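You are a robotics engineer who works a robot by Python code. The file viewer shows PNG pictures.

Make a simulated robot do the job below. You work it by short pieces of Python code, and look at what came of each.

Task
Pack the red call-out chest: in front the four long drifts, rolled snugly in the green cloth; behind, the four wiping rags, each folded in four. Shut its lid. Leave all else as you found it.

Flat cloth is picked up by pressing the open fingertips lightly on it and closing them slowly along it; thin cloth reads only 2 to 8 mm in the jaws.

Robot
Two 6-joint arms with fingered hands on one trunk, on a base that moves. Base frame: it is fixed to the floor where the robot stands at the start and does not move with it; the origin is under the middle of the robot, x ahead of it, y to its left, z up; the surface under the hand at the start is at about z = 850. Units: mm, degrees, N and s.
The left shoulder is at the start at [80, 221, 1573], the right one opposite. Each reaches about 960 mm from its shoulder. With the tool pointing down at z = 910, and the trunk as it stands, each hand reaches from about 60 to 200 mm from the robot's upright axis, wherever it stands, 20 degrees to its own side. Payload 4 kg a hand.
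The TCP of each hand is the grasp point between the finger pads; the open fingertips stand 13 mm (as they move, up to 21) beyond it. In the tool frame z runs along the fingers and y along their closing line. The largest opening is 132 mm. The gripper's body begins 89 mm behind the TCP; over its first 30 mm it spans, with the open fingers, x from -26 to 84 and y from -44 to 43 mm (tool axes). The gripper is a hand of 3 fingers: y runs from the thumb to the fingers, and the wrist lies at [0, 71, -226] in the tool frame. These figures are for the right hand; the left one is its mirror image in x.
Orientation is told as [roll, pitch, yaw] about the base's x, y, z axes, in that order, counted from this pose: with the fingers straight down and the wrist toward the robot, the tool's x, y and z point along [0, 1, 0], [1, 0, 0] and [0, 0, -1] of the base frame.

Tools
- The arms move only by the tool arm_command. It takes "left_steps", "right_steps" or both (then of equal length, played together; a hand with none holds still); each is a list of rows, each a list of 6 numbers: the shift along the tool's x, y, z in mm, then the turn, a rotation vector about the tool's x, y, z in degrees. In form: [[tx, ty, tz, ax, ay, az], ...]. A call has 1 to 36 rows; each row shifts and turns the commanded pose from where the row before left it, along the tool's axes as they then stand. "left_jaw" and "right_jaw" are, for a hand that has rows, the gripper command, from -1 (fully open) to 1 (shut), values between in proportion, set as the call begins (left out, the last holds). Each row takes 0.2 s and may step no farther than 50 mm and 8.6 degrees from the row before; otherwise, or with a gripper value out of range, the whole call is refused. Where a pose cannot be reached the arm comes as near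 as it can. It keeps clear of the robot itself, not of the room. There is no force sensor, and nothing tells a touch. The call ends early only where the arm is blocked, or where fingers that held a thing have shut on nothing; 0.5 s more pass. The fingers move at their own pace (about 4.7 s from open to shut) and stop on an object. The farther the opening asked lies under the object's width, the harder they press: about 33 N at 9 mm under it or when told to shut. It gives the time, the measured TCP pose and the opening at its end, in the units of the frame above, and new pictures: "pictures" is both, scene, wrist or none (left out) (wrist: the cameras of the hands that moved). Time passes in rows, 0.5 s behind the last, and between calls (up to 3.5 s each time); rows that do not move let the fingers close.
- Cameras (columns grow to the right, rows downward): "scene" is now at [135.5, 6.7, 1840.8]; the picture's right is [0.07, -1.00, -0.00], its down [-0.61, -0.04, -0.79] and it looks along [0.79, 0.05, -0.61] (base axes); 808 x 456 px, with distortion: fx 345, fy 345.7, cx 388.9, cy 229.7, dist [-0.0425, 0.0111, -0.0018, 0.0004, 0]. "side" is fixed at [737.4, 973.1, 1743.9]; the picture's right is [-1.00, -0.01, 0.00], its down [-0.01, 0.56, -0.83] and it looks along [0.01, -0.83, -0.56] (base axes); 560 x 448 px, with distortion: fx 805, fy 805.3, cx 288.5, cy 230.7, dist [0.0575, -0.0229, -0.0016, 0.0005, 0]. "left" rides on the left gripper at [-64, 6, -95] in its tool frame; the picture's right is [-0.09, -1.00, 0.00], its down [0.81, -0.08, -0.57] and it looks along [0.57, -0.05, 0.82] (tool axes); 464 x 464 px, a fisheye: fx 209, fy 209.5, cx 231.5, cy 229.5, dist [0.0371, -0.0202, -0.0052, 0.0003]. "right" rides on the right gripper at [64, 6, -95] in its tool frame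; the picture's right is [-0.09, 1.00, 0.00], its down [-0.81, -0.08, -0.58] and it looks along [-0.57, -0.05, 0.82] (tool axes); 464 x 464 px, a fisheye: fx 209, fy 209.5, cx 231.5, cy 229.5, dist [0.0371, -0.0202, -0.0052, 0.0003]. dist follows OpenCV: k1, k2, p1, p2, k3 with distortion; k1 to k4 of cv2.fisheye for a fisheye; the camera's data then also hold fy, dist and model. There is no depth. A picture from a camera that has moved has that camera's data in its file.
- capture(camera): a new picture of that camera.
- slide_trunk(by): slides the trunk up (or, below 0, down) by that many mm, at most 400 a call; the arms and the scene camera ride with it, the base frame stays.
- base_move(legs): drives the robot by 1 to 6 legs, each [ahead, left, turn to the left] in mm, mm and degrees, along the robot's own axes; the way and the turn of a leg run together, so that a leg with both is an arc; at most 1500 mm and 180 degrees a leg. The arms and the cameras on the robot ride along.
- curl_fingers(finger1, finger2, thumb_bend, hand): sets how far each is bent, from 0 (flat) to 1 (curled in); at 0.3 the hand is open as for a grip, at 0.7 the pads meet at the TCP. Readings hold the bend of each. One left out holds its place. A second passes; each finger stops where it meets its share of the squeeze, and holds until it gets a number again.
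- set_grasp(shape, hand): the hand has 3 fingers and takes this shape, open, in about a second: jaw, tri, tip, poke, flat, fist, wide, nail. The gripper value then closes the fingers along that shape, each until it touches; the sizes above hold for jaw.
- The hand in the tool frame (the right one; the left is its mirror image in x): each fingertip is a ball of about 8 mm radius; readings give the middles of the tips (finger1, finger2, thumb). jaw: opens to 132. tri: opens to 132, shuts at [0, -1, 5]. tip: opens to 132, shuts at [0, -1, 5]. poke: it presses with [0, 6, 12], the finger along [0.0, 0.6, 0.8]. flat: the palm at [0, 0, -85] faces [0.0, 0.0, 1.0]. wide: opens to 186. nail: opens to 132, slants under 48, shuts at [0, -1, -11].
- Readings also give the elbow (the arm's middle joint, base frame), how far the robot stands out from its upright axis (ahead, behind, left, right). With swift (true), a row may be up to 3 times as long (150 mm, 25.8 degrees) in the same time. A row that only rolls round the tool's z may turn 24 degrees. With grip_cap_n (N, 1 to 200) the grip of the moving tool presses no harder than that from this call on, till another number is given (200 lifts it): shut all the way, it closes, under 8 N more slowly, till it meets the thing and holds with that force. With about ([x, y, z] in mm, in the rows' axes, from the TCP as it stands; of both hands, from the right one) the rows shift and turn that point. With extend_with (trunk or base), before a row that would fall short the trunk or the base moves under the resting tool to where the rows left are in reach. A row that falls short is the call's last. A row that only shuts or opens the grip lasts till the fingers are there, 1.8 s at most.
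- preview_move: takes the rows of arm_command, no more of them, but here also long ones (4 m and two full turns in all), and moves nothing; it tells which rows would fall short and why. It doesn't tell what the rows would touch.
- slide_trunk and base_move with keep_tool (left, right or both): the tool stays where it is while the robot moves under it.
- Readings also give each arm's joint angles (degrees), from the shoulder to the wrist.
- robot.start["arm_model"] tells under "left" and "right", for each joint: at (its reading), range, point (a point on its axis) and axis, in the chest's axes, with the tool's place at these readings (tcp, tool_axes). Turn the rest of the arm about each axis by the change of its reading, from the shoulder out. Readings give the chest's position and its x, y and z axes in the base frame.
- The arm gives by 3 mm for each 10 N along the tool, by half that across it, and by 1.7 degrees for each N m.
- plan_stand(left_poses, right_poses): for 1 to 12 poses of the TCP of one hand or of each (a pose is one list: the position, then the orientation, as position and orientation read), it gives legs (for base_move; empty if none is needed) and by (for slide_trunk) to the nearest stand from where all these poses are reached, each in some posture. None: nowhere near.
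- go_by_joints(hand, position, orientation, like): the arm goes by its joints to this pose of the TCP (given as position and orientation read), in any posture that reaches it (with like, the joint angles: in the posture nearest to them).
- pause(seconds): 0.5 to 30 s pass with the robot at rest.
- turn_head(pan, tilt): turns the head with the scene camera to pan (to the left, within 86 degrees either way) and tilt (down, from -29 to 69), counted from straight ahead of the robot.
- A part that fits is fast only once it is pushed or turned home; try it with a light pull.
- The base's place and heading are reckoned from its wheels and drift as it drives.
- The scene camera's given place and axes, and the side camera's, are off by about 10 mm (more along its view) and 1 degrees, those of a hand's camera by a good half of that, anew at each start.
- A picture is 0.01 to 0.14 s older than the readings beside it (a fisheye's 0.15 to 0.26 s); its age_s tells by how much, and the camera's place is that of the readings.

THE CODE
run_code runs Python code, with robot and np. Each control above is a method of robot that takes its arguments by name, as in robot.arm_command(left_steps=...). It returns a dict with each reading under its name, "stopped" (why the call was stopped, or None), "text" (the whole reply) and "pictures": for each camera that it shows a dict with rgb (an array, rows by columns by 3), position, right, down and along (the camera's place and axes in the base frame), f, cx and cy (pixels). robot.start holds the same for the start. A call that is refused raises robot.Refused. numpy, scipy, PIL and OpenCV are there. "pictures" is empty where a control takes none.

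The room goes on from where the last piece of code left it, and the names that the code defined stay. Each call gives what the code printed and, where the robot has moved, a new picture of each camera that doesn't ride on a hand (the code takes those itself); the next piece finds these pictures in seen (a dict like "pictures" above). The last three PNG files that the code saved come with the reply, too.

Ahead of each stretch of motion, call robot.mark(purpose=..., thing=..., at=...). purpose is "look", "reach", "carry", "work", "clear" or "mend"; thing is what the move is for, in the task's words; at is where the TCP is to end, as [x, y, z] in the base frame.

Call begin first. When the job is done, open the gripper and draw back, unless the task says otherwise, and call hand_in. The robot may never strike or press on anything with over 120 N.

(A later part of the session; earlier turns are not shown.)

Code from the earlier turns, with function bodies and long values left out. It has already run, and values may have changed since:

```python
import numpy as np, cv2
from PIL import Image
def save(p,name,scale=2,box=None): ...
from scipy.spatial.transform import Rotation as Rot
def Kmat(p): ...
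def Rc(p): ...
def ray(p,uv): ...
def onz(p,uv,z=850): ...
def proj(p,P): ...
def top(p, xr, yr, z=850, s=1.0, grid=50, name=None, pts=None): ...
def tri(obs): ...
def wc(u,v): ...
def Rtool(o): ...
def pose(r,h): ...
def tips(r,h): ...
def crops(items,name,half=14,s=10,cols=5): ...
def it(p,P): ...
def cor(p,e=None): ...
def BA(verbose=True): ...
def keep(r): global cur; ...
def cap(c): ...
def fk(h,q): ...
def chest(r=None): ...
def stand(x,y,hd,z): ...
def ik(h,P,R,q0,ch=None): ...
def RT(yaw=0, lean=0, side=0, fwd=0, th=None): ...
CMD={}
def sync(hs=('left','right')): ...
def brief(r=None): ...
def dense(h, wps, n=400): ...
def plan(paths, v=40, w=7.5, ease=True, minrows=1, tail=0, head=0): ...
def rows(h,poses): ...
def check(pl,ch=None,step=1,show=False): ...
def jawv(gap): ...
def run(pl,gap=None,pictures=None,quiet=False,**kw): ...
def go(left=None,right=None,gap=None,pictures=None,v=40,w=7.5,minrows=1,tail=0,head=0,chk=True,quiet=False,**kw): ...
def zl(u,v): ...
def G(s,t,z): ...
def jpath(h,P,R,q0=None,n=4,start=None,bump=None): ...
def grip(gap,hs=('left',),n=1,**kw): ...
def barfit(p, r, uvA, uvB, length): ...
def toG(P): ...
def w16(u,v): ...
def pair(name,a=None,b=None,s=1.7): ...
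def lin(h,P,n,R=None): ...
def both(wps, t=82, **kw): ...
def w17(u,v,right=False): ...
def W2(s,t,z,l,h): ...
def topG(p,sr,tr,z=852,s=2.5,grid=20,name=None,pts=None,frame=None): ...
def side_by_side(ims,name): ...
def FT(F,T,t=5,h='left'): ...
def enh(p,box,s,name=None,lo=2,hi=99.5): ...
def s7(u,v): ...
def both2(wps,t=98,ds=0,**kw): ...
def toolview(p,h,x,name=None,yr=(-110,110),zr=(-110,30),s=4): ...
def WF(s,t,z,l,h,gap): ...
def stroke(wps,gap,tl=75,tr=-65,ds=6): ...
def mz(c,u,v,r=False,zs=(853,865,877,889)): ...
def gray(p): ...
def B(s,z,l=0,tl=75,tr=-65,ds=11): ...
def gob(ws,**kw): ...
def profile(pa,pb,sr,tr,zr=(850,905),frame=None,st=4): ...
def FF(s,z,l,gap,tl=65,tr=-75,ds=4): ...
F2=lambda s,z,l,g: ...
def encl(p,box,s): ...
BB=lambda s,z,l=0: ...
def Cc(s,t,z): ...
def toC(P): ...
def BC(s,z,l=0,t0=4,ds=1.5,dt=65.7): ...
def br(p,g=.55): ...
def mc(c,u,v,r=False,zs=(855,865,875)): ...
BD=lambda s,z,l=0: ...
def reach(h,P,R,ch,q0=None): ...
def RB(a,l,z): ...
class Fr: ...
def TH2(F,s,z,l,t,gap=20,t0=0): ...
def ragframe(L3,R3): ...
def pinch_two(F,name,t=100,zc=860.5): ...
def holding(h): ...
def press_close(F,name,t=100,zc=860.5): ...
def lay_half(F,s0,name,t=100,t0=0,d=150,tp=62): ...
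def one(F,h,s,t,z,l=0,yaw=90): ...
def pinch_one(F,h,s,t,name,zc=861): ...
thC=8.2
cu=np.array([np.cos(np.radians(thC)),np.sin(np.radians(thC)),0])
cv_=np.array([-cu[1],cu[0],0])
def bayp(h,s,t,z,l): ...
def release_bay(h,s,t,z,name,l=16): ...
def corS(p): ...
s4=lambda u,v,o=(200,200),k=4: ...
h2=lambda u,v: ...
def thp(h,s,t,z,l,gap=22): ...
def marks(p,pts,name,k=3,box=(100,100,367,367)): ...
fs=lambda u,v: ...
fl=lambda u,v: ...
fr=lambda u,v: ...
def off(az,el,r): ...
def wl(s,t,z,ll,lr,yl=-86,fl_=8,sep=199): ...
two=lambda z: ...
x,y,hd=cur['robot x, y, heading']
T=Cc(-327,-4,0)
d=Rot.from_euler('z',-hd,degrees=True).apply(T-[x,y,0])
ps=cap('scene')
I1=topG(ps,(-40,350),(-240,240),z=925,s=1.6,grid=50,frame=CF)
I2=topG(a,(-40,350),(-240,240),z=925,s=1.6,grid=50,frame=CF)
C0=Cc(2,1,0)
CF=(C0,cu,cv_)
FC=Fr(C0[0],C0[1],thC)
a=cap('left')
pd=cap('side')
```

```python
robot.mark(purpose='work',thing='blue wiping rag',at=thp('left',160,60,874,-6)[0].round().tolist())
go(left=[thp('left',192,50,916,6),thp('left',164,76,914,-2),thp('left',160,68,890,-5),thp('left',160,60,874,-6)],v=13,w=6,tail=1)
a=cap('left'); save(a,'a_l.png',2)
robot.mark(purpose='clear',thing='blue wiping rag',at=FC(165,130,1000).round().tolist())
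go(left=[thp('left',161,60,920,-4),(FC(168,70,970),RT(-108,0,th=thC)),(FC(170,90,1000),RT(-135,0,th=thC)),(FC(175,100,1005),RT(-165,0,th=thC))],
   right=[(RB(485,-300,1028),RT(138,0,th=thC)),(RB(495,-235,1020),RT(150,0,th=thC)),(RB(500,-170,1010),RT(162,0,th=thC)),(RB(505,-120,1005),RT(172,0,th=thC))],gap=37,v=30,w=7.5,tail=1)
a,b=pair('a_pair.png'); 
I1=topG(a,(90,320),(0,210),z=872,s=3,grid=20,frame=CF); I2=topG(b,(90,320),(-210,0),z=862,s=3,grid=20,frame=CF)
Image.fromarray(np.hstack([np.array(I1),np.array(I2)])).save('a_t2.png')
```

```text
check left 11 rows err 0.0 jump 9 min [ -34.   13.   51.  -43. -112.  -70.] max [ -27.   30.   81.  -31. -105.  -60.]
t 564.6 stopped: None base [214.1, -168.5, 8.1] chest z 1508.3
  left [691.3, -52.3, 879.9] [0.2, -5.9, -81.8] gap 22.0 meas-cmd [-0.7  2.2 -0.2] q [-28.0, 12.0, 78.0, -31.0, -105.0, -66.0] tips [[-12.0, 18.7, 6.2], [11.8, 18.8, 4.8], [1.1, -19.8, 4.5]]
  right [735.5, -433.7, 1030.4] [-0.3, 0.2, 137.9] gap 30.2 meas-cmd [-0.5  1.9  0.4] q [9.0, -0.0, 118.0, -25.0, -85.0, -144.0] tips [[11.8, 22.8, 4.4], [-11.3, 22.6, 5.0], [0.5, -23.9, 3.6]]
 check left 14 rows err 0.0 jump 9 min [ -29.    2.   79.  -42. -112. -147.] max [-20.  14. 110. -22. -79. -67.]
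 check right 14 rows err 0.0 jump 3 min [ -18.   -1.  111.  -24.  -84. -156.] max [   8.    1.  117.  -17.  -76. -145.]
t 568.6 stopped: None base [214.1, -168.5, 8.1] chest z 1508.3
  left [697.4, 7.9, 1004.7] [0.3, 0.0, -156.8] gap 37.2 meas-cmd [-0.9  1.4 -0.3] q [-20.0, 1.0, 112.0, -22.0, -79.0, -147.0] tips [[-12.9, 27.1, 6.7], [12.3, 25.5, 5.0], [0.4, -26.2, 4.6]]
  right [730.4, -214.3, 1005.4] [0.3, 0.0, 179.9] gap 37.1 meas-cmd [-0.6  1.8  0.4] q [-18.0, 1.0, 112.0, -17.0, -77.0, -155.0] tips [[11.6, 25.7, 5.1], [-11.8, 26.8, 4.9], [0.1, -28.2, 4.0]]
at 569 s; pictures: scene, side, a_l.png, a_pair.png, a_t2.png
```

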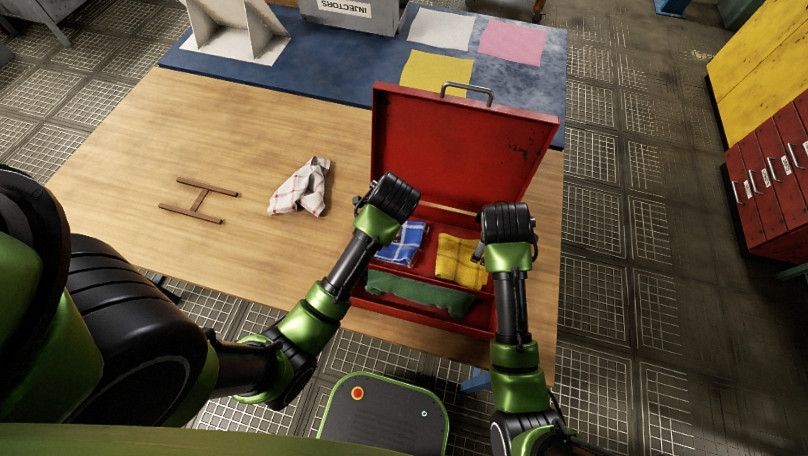

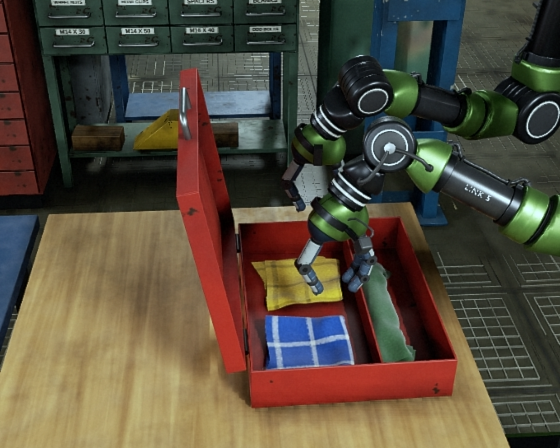

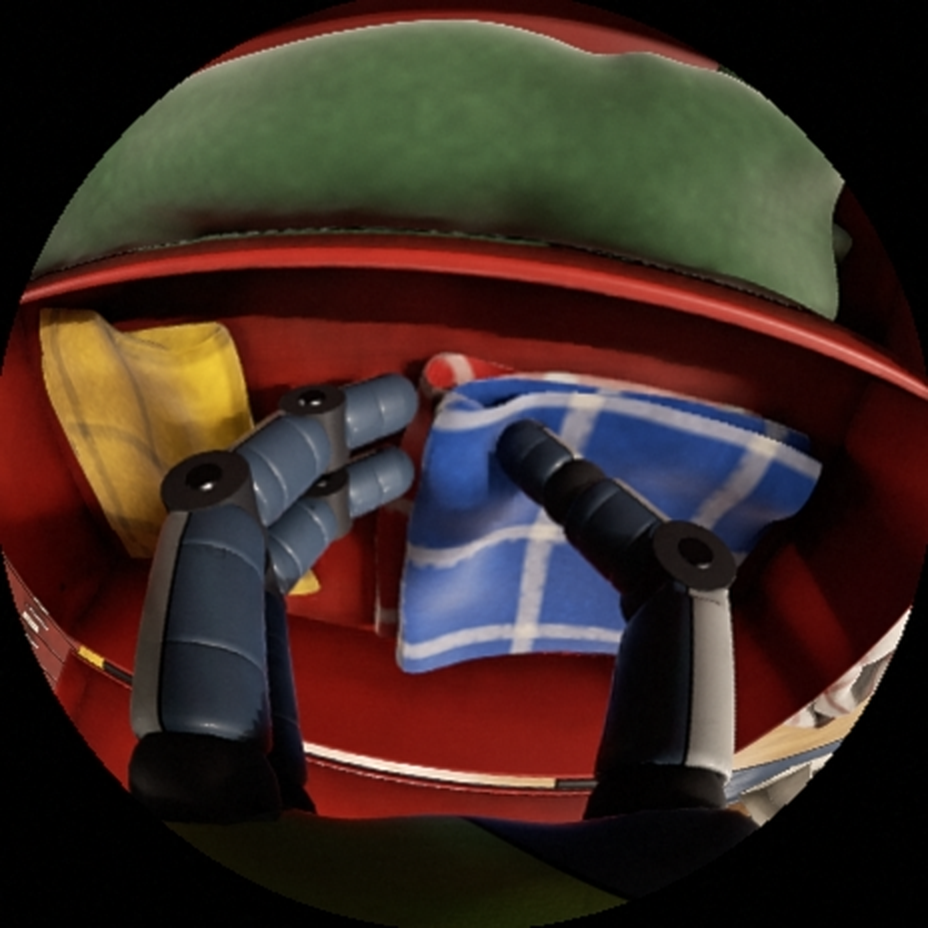

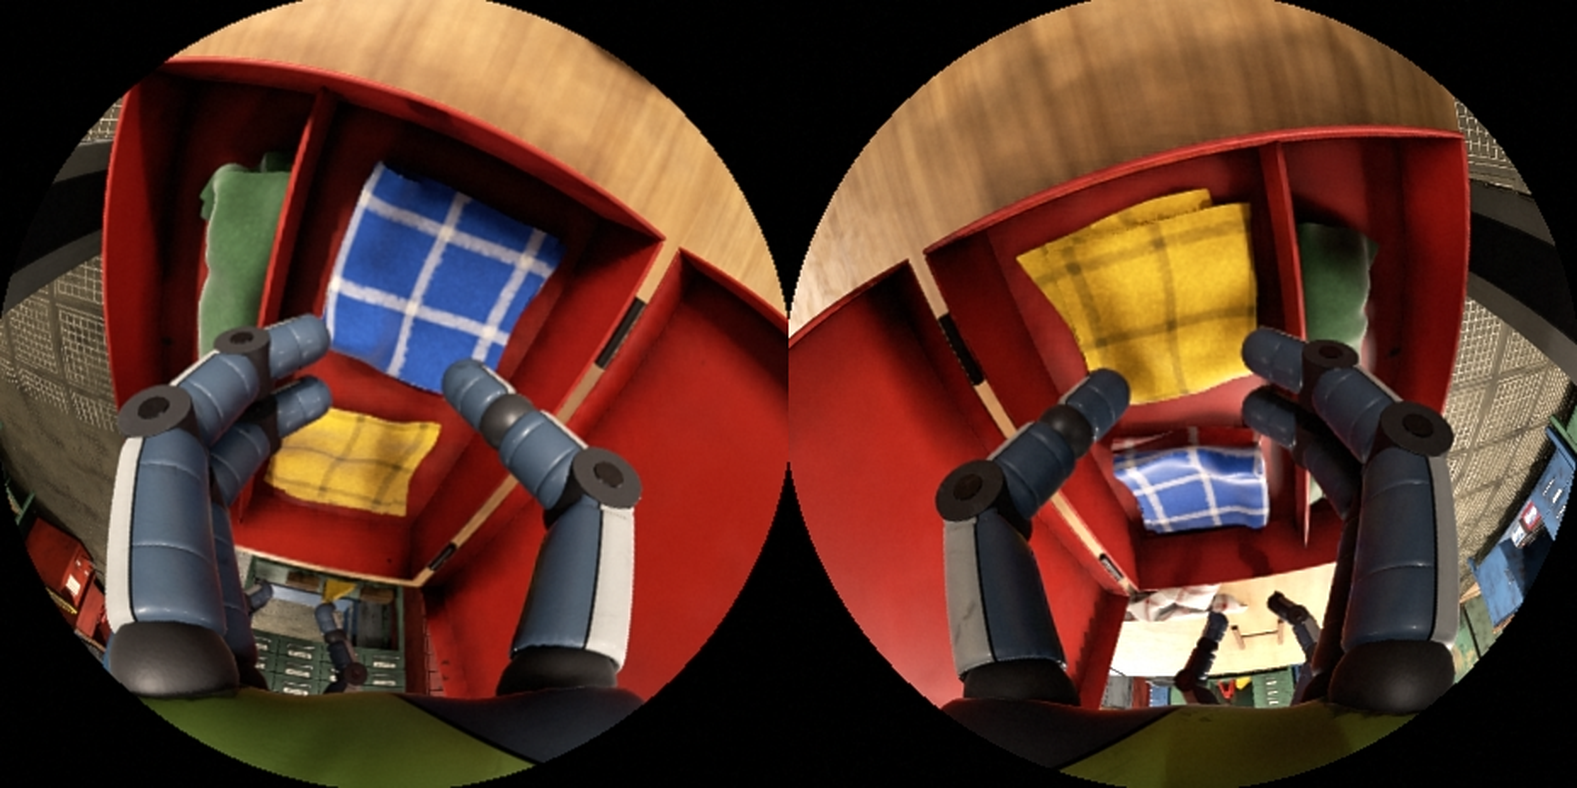

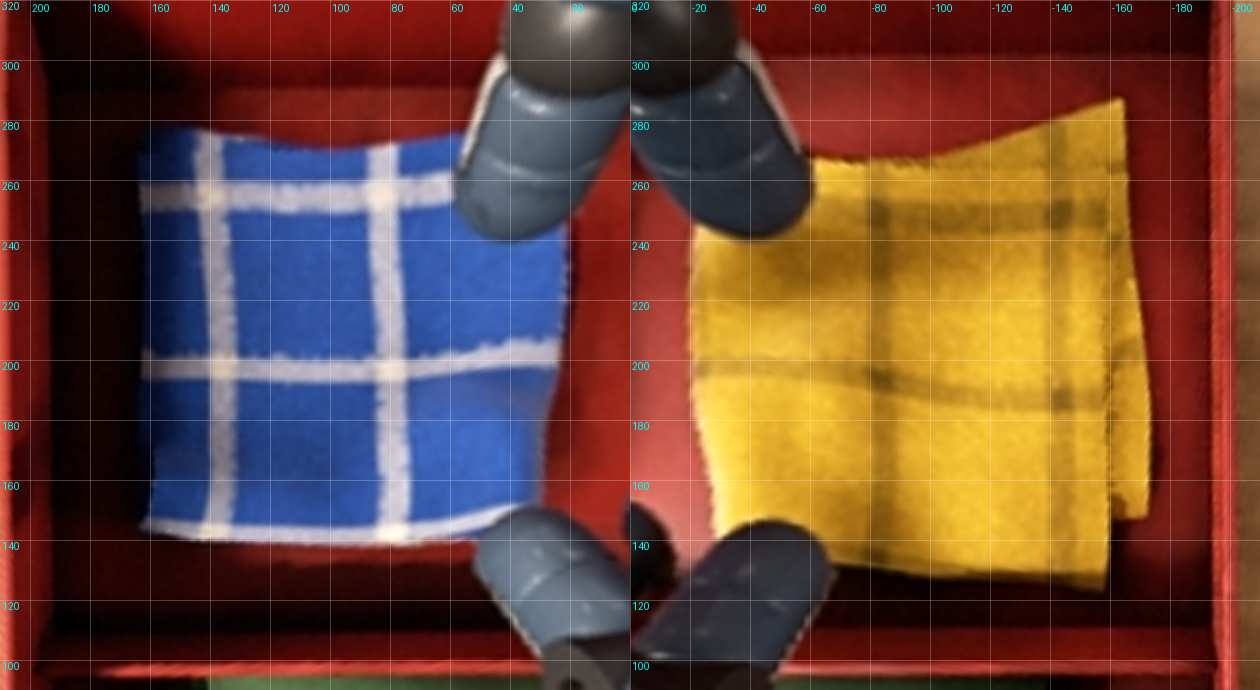

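```python
robot.mark(purpose='mend',thing='white wiping rag',at=[680,385,865])
x,y,hd=cur['robot x, y, heading']; d=Rot.from_euler('z',-hd,degrees=True).apply(np.array([160,248,0])-[x,y,0]); print(d)
keep(robot.base_move(legs=[[float(d[0]),float(d[1]),0.0]])); sync(); brief()
ps=cap('scene'); a,b=pair('a_pair.png')
I=[top(cor(p),(620,950),(200,460),856,2,20) for p in(a,ps,b)]
Image.fromarray(np.hstack([np.array(i) for i in I])).save('a_t2.png')
```

```text
[  5.12508322 419.96761009   0.        ]
t 571.5 stopped: None base [161.9, 246.8, 7.9] chest z 1508.3
  left [647.7, 422.0, 1004.8] [-0.1, 0.1, -156.9] gap 37.2 meas-cmd [0. 0. 0.] q [-20.0, 1.0, 112.0, -22.0, -79.0, -147.0] tips [[-12.9, 27.1, 6.7], [12.3, 25.5, 5.0], [0.4, -26.2, 4.6]]
  right [679.5, 199.2, 1005.2] [-0.1, -0.1, -179.7] gap 37.1 meas-cmd [0. 0. 0.] q [-18.0, 1.0, 112.0, -17.0, -76.0, -156.0] tips [[11.6, 25.7, 5.1], [-11.8, 26.8, 4.9], [0.1, -28.2, 4.0]]
at 571 s; pictures: scene, side, a_pair.png, a_t2.png
```

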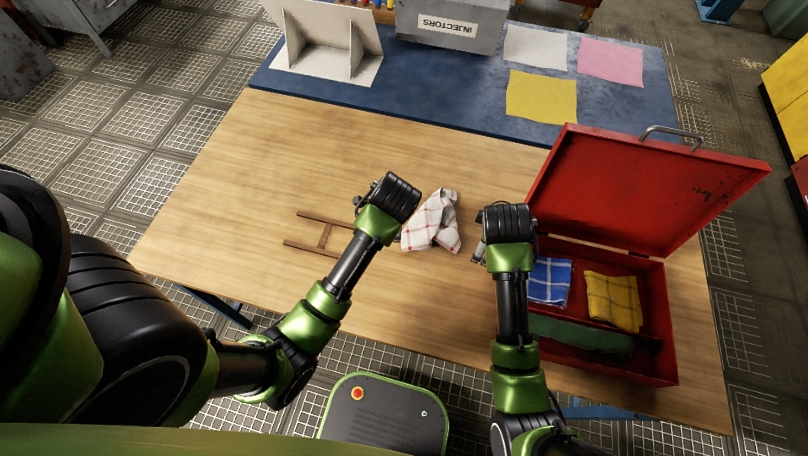

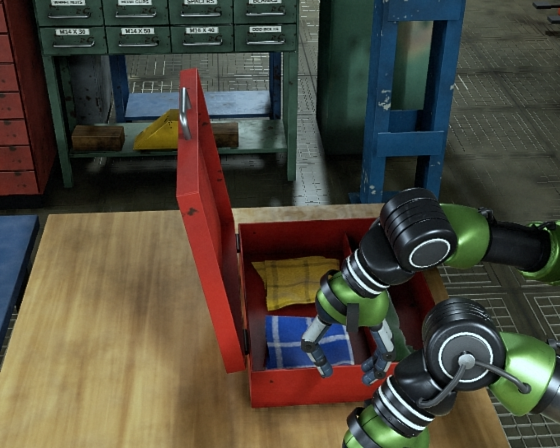

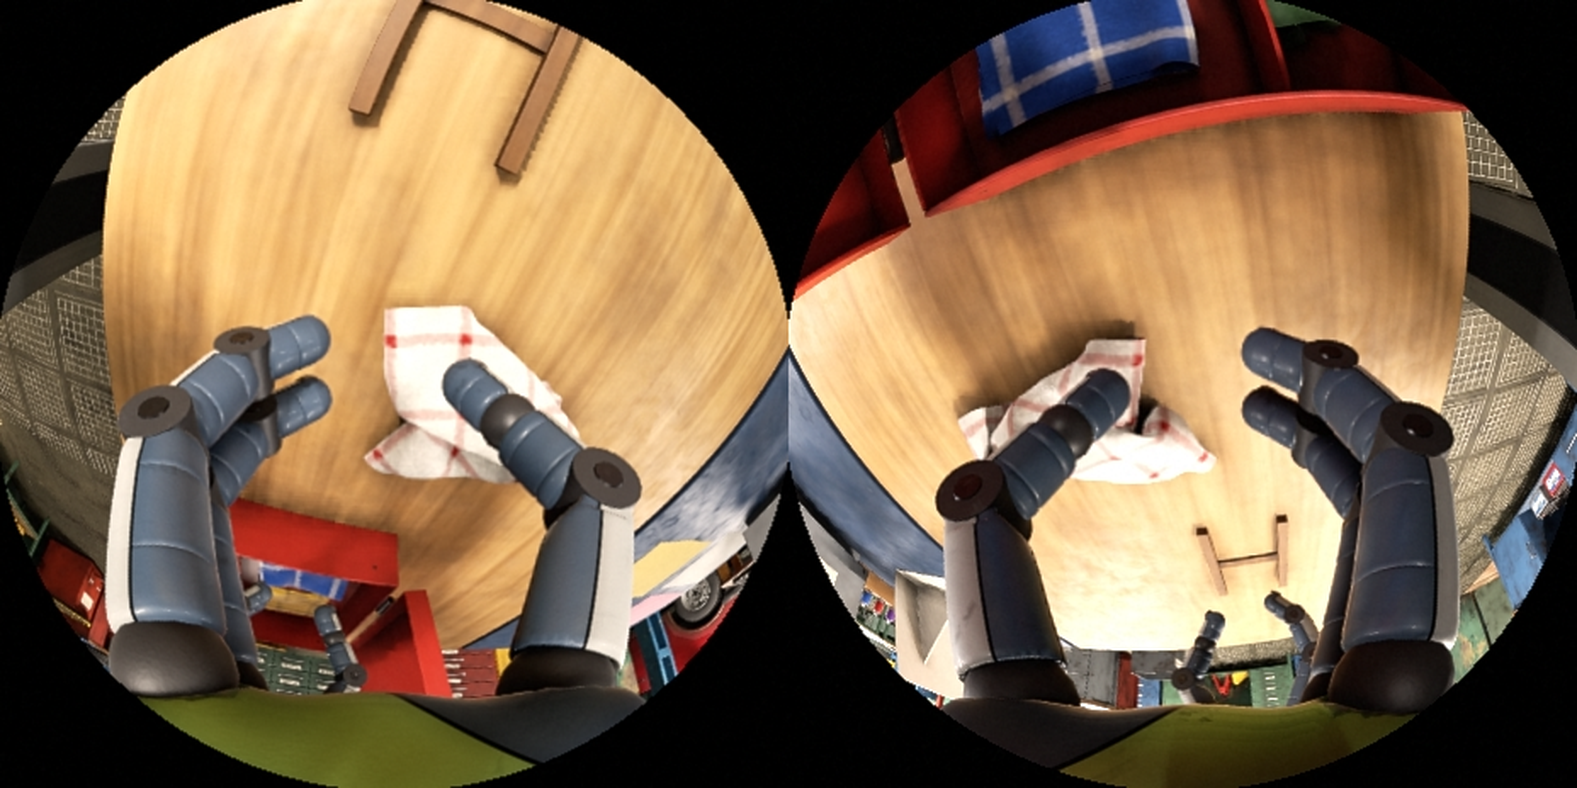

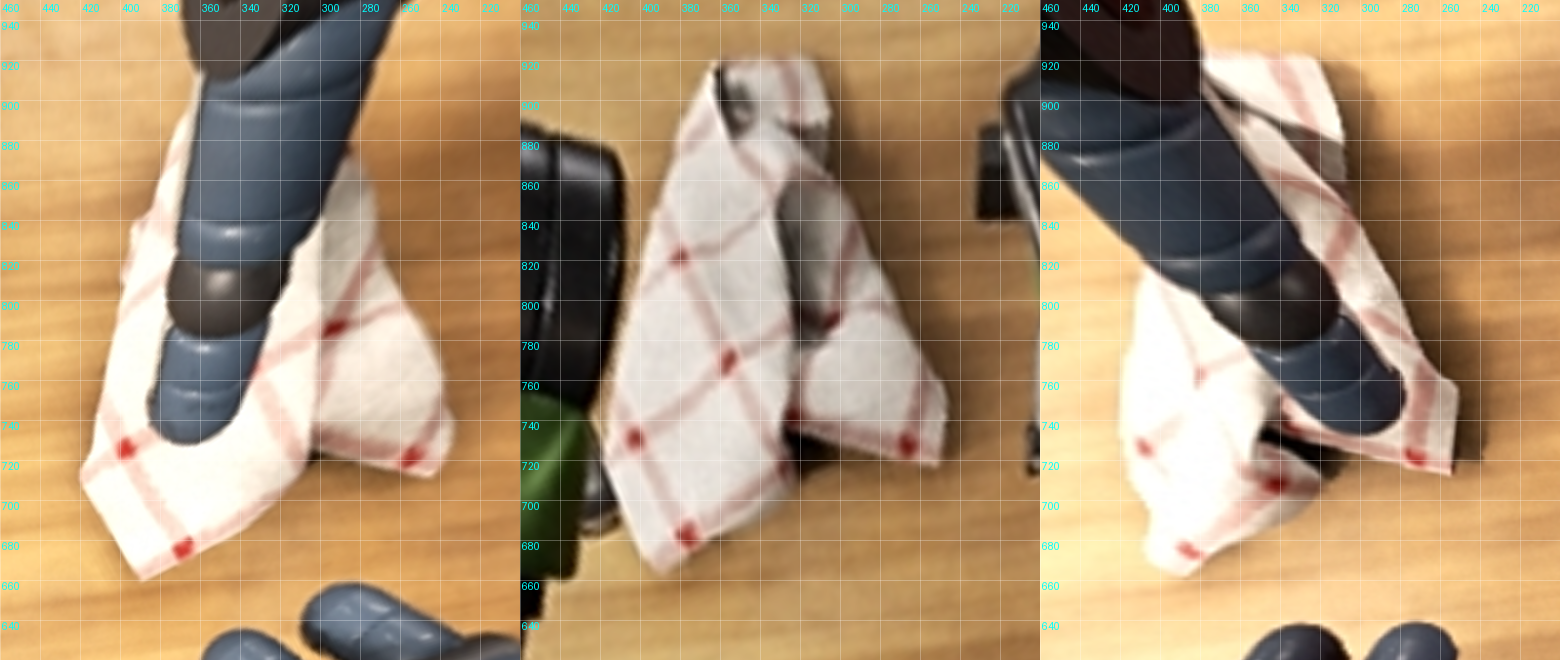

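```python
save(br(a,1.8),'a_1.png',8,box=(205,170,350,295)); save(br(b,1.5),'a_2.png',8,box=(90,180,260,295)); save(br(ps,1.3),'a_3.png',13,box=(392,180,470,262))
```

```text
at 571 s; pictures: a_1.png, a_2.png, a_3.png
```

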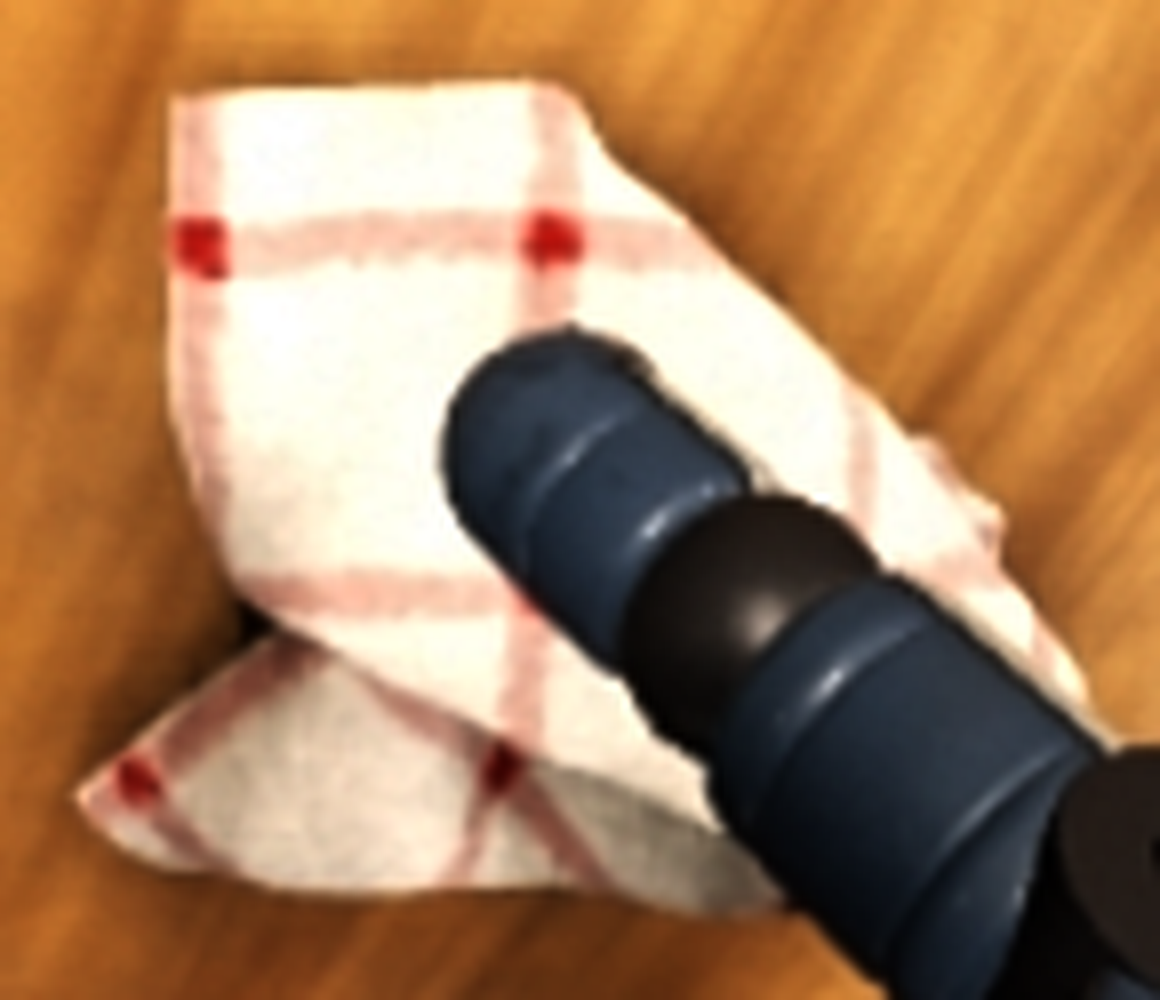

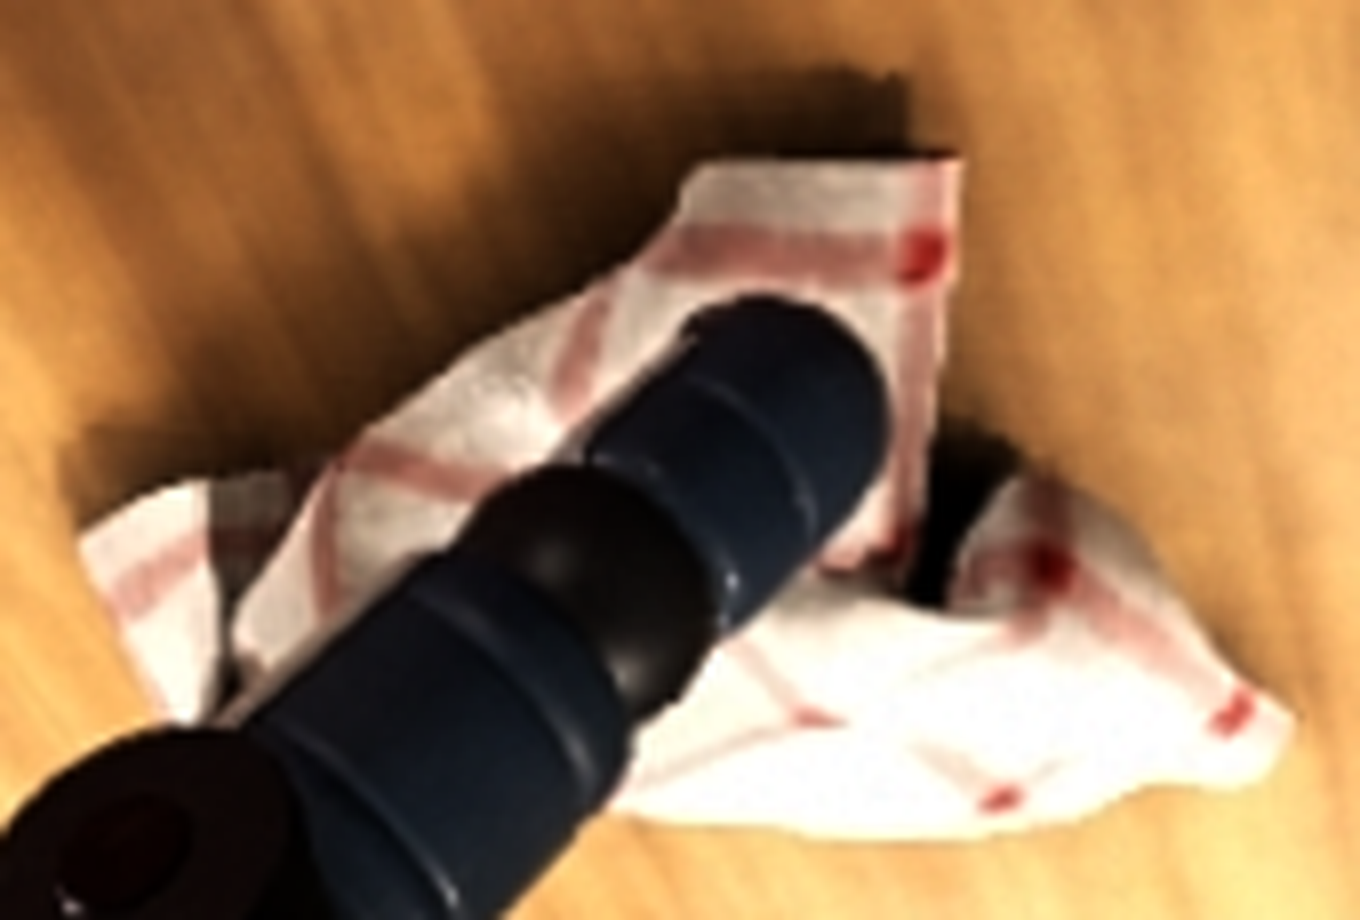

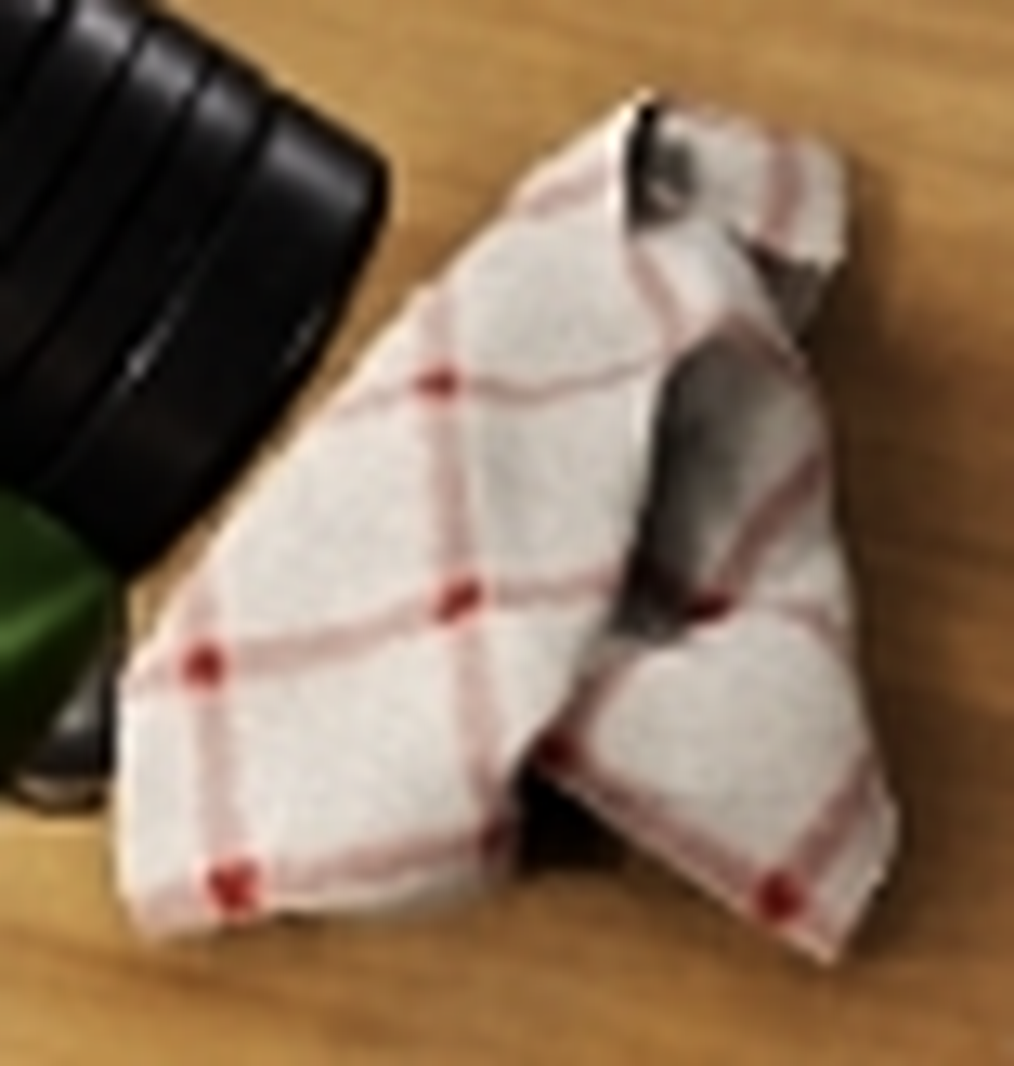

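```python
cL,cR,cS=cor(a),cor(b),cor(ps)
fl=lambda u,v:s4(u,v,(205,170),8); fr=lambda u,v:s4(u,v,(90,180),8); fs=lambda u,v:s4(u,v,(392,180),13)
for n,o in [('a (L1,r5)',[(cL,fl(200,247)),(cR,fr(1232,713)),(cS,fs(233,885))]),('b (L1,r4)',[(cL,fl(552,240)),(cR,fr(1000,798)),(cS,fs(204,663))]),
  ('Lcorner',[(cL,fl(170,95)),(cR,fr(1280,760)),(cS,fs(145,935))]),('Lknee',[(cL,fl(560,85)),(cS,fs(122,695))]),
  ('e (L2,r5)',[(cR,fr(1048,567)),(cS,fs(495,835))]),('c',[(cR,fr(815,717)),(cS,fs(457,598))]),
  ('R (L5,r5)',[(cL,fl(137,778)),(cR,fr(923,260)),(cS,fs(778,895))]),('Rcorner',[(cL,fl(78,795)),(cR,fr(963,158)),(cS,fs(832,965))]),
  ('R (L4,r5)',[(cR,fr(895,545)),(cS,fs(552,750))]),('R (L4,r4)',[(cL,fl(500,770)),(cS,fs(708,607))]),('Rknee',[(cR,fr(700,163)),(cS,fs(897,820))]),
  ('edge at L2',[(cR,fr(1040,478)),(cS,fs(490,875))])]:
    P,e=tri(o); print(n,P.round(1),e)
```

```text
a (L1,r5) [674.6 373.8 868. ] [array([1.5, 0.5]), array([0.1, 0.7]), array([0.1, 0.9])]
b (L1,r4) [724.5 400.1 863.3] [array([1.8, 0.5]), array([0.1, 0.4]), array([0.1, 0.9])]
Lcorner [661.5 390.7 862.2] [array([2.3, 2. ]), array([ 2.3, -1.2]), array([-0.6, -0.4])]
Lknee [716.3 417.9 849.9] [array([1.3, 1.7]), array([-0.6,  0.7])]
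e (L2,r5) [706.2 326.6 874.7] [array([-0.6,  0.5]), array([0. , 0.4])]
c [753.2 353.8 882.2] [array([-0.6,  0.4]), array([-0.1,  0.4])]
R (L5,r5) [718.5 266.1 868.7] [array([1.5, 1. ]), array([0.3, 0.3]), array([-0.2,  0.9])]
Rcorner [711.  250.9 863.3] [array([0.6, 0.7]), array([-0.2,  0.1]), array([-0.3,  0.6])]
R (L4,r5) [733.3 322.8 870.3] [array([-0.3,  0.3]), array([-0. ,  0.2])]
R (L4,r4) [778.6 302.9 870.7] [array([1.2, 0.9]), array([-0.2,  0.8])]
Rknee [753.6 248.3 860.9] [array([ 0.2, -0.2]), array([-0. , -0.1])]
edge at L2 [708.8 325.6 850.4] [array([-0.7,  0.6]), array([0. , 0.5])]
at 571 s; pictures: none, as the robot has not moved
```

```python
Rl=RT(180,0,th=33); Pl=np.array([683.5,368,861.5])
robot.mark(purpose='mend',thing='white wiping rag',at=Pl.round().tolist())
go(left=[(Pl+[-10,15,85],RT(180,0,th=30)),(Pl+[0,0,36],Rl)],right=[(np.array([700,196,985.]),RT(170,0,th=0)),(np.array([712,192,965.]),RT(166,0,-10,th=0))],gap=30,v=30,tail=1)
a,b=pair('a_pair.png'); marks(a,[Pl+Rl@np.array(v) for v in([12,23,9],[-12,23,9],[0,-23,0])],'a_1.png',4,(130,120,350,330))
print((CMD['right'][0]+CMD['right'][1]@[0,71,-226]).round(),(Pl+Rl@[0,71,-226]).round())
```

```text
check left 7 rows err 0.0 jump 6 min [ -27.    3.   84.  -33.  -78. -144.] max [ -21.    9.  108.  -24.  -69. -122.]
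 check right 7 rows err 0.0 jump 4 min [ -18.    2.  103.  -22.  -76. -154.] max [ -13.    3.  110.  -16.  -67. -141.]
t 573.2 stopped: None base [161.9, 247.3, 7.9] chest z 1508.3
  left [682.8, 370.1, 897.6] [0.1, -0.2, -147.0] gap 29.4 meas-cmd [-0.7  2.1  0.1] q [-27.0, 8.0, 85.0, -33.0, -70.0, -122.0] tips [[-11.5, 22.8, 5.3], [11.6, 22.8, 5.1], [0.1, -23.7, 4.6]]
  right [711.4, 193.8, 965.3] [-9.9, 0.0, 165.7] gap 30.0 meas-cmd [-0.6  1.8  0.3] q [-13.0, 1.0, 105.0, -16.0, -68.0, -140.0] tips [[12.4, 23.0, 5.5], [-12.0, 23.2, 4.9], [-0.1, -24.5, 3.8]]
[ 634.  171. 1188.] [ 624.  329. 1088.]
at 573 s; pictures: scene, side, a_pair.png, a_1.png
```

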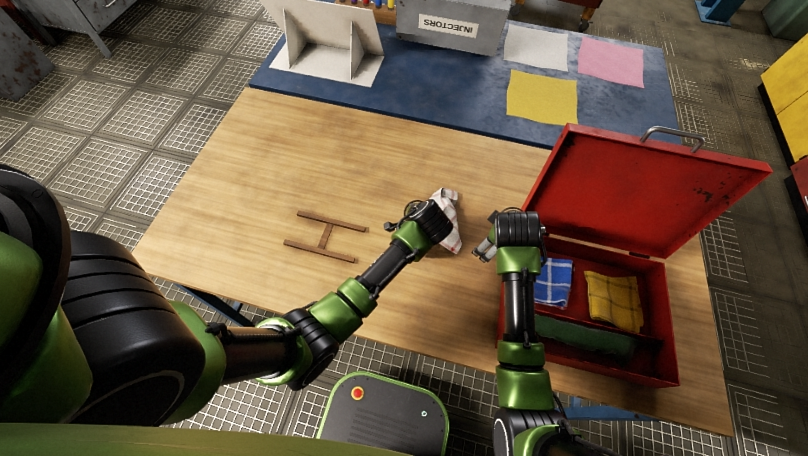

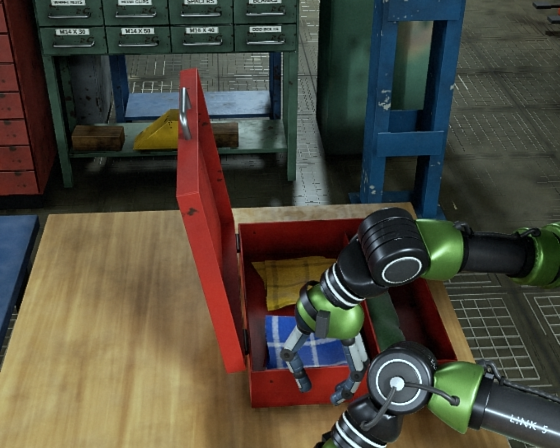

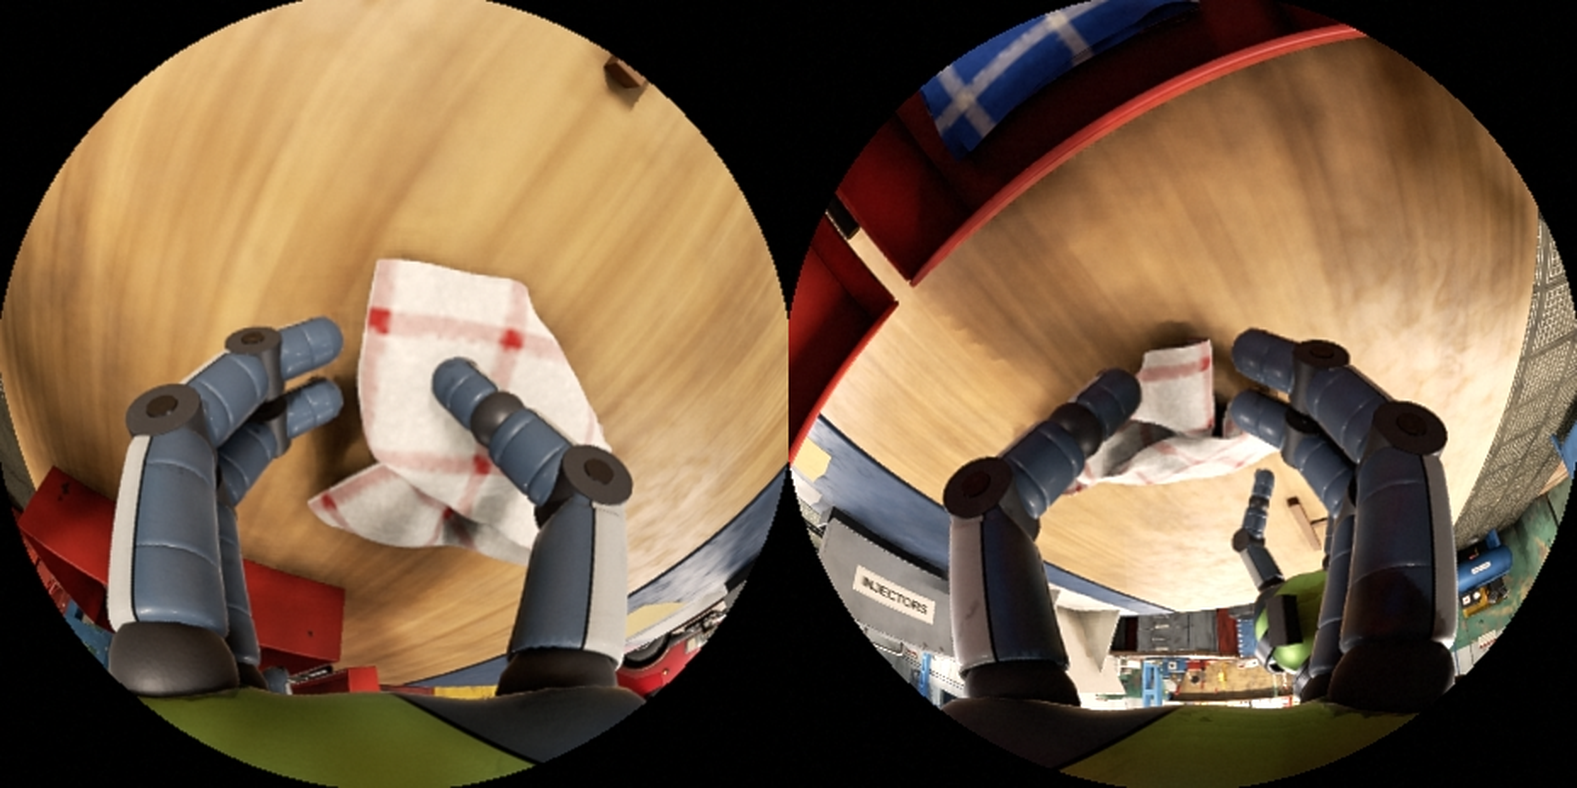

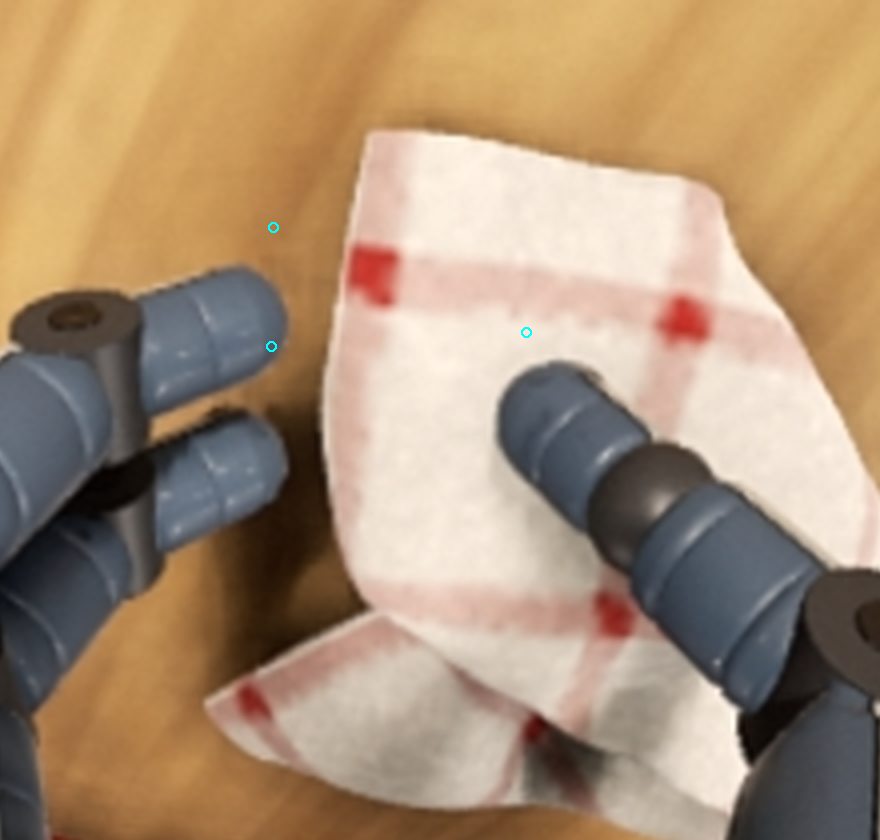

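```python
cL,cR=pair('p.png')
ps=cap('scene'); save(ps,'s.png',2)
pd=cap('side'); save(pd,'d.png',2)
print(CMD['left'][0],CMD['right'][0],Pl)
```

```text
[683.5 368.  897.5] [712. 192. 965.] [683.5 368.  861.5]
at 573 s; pictures: p.png, s.png, d.png
```

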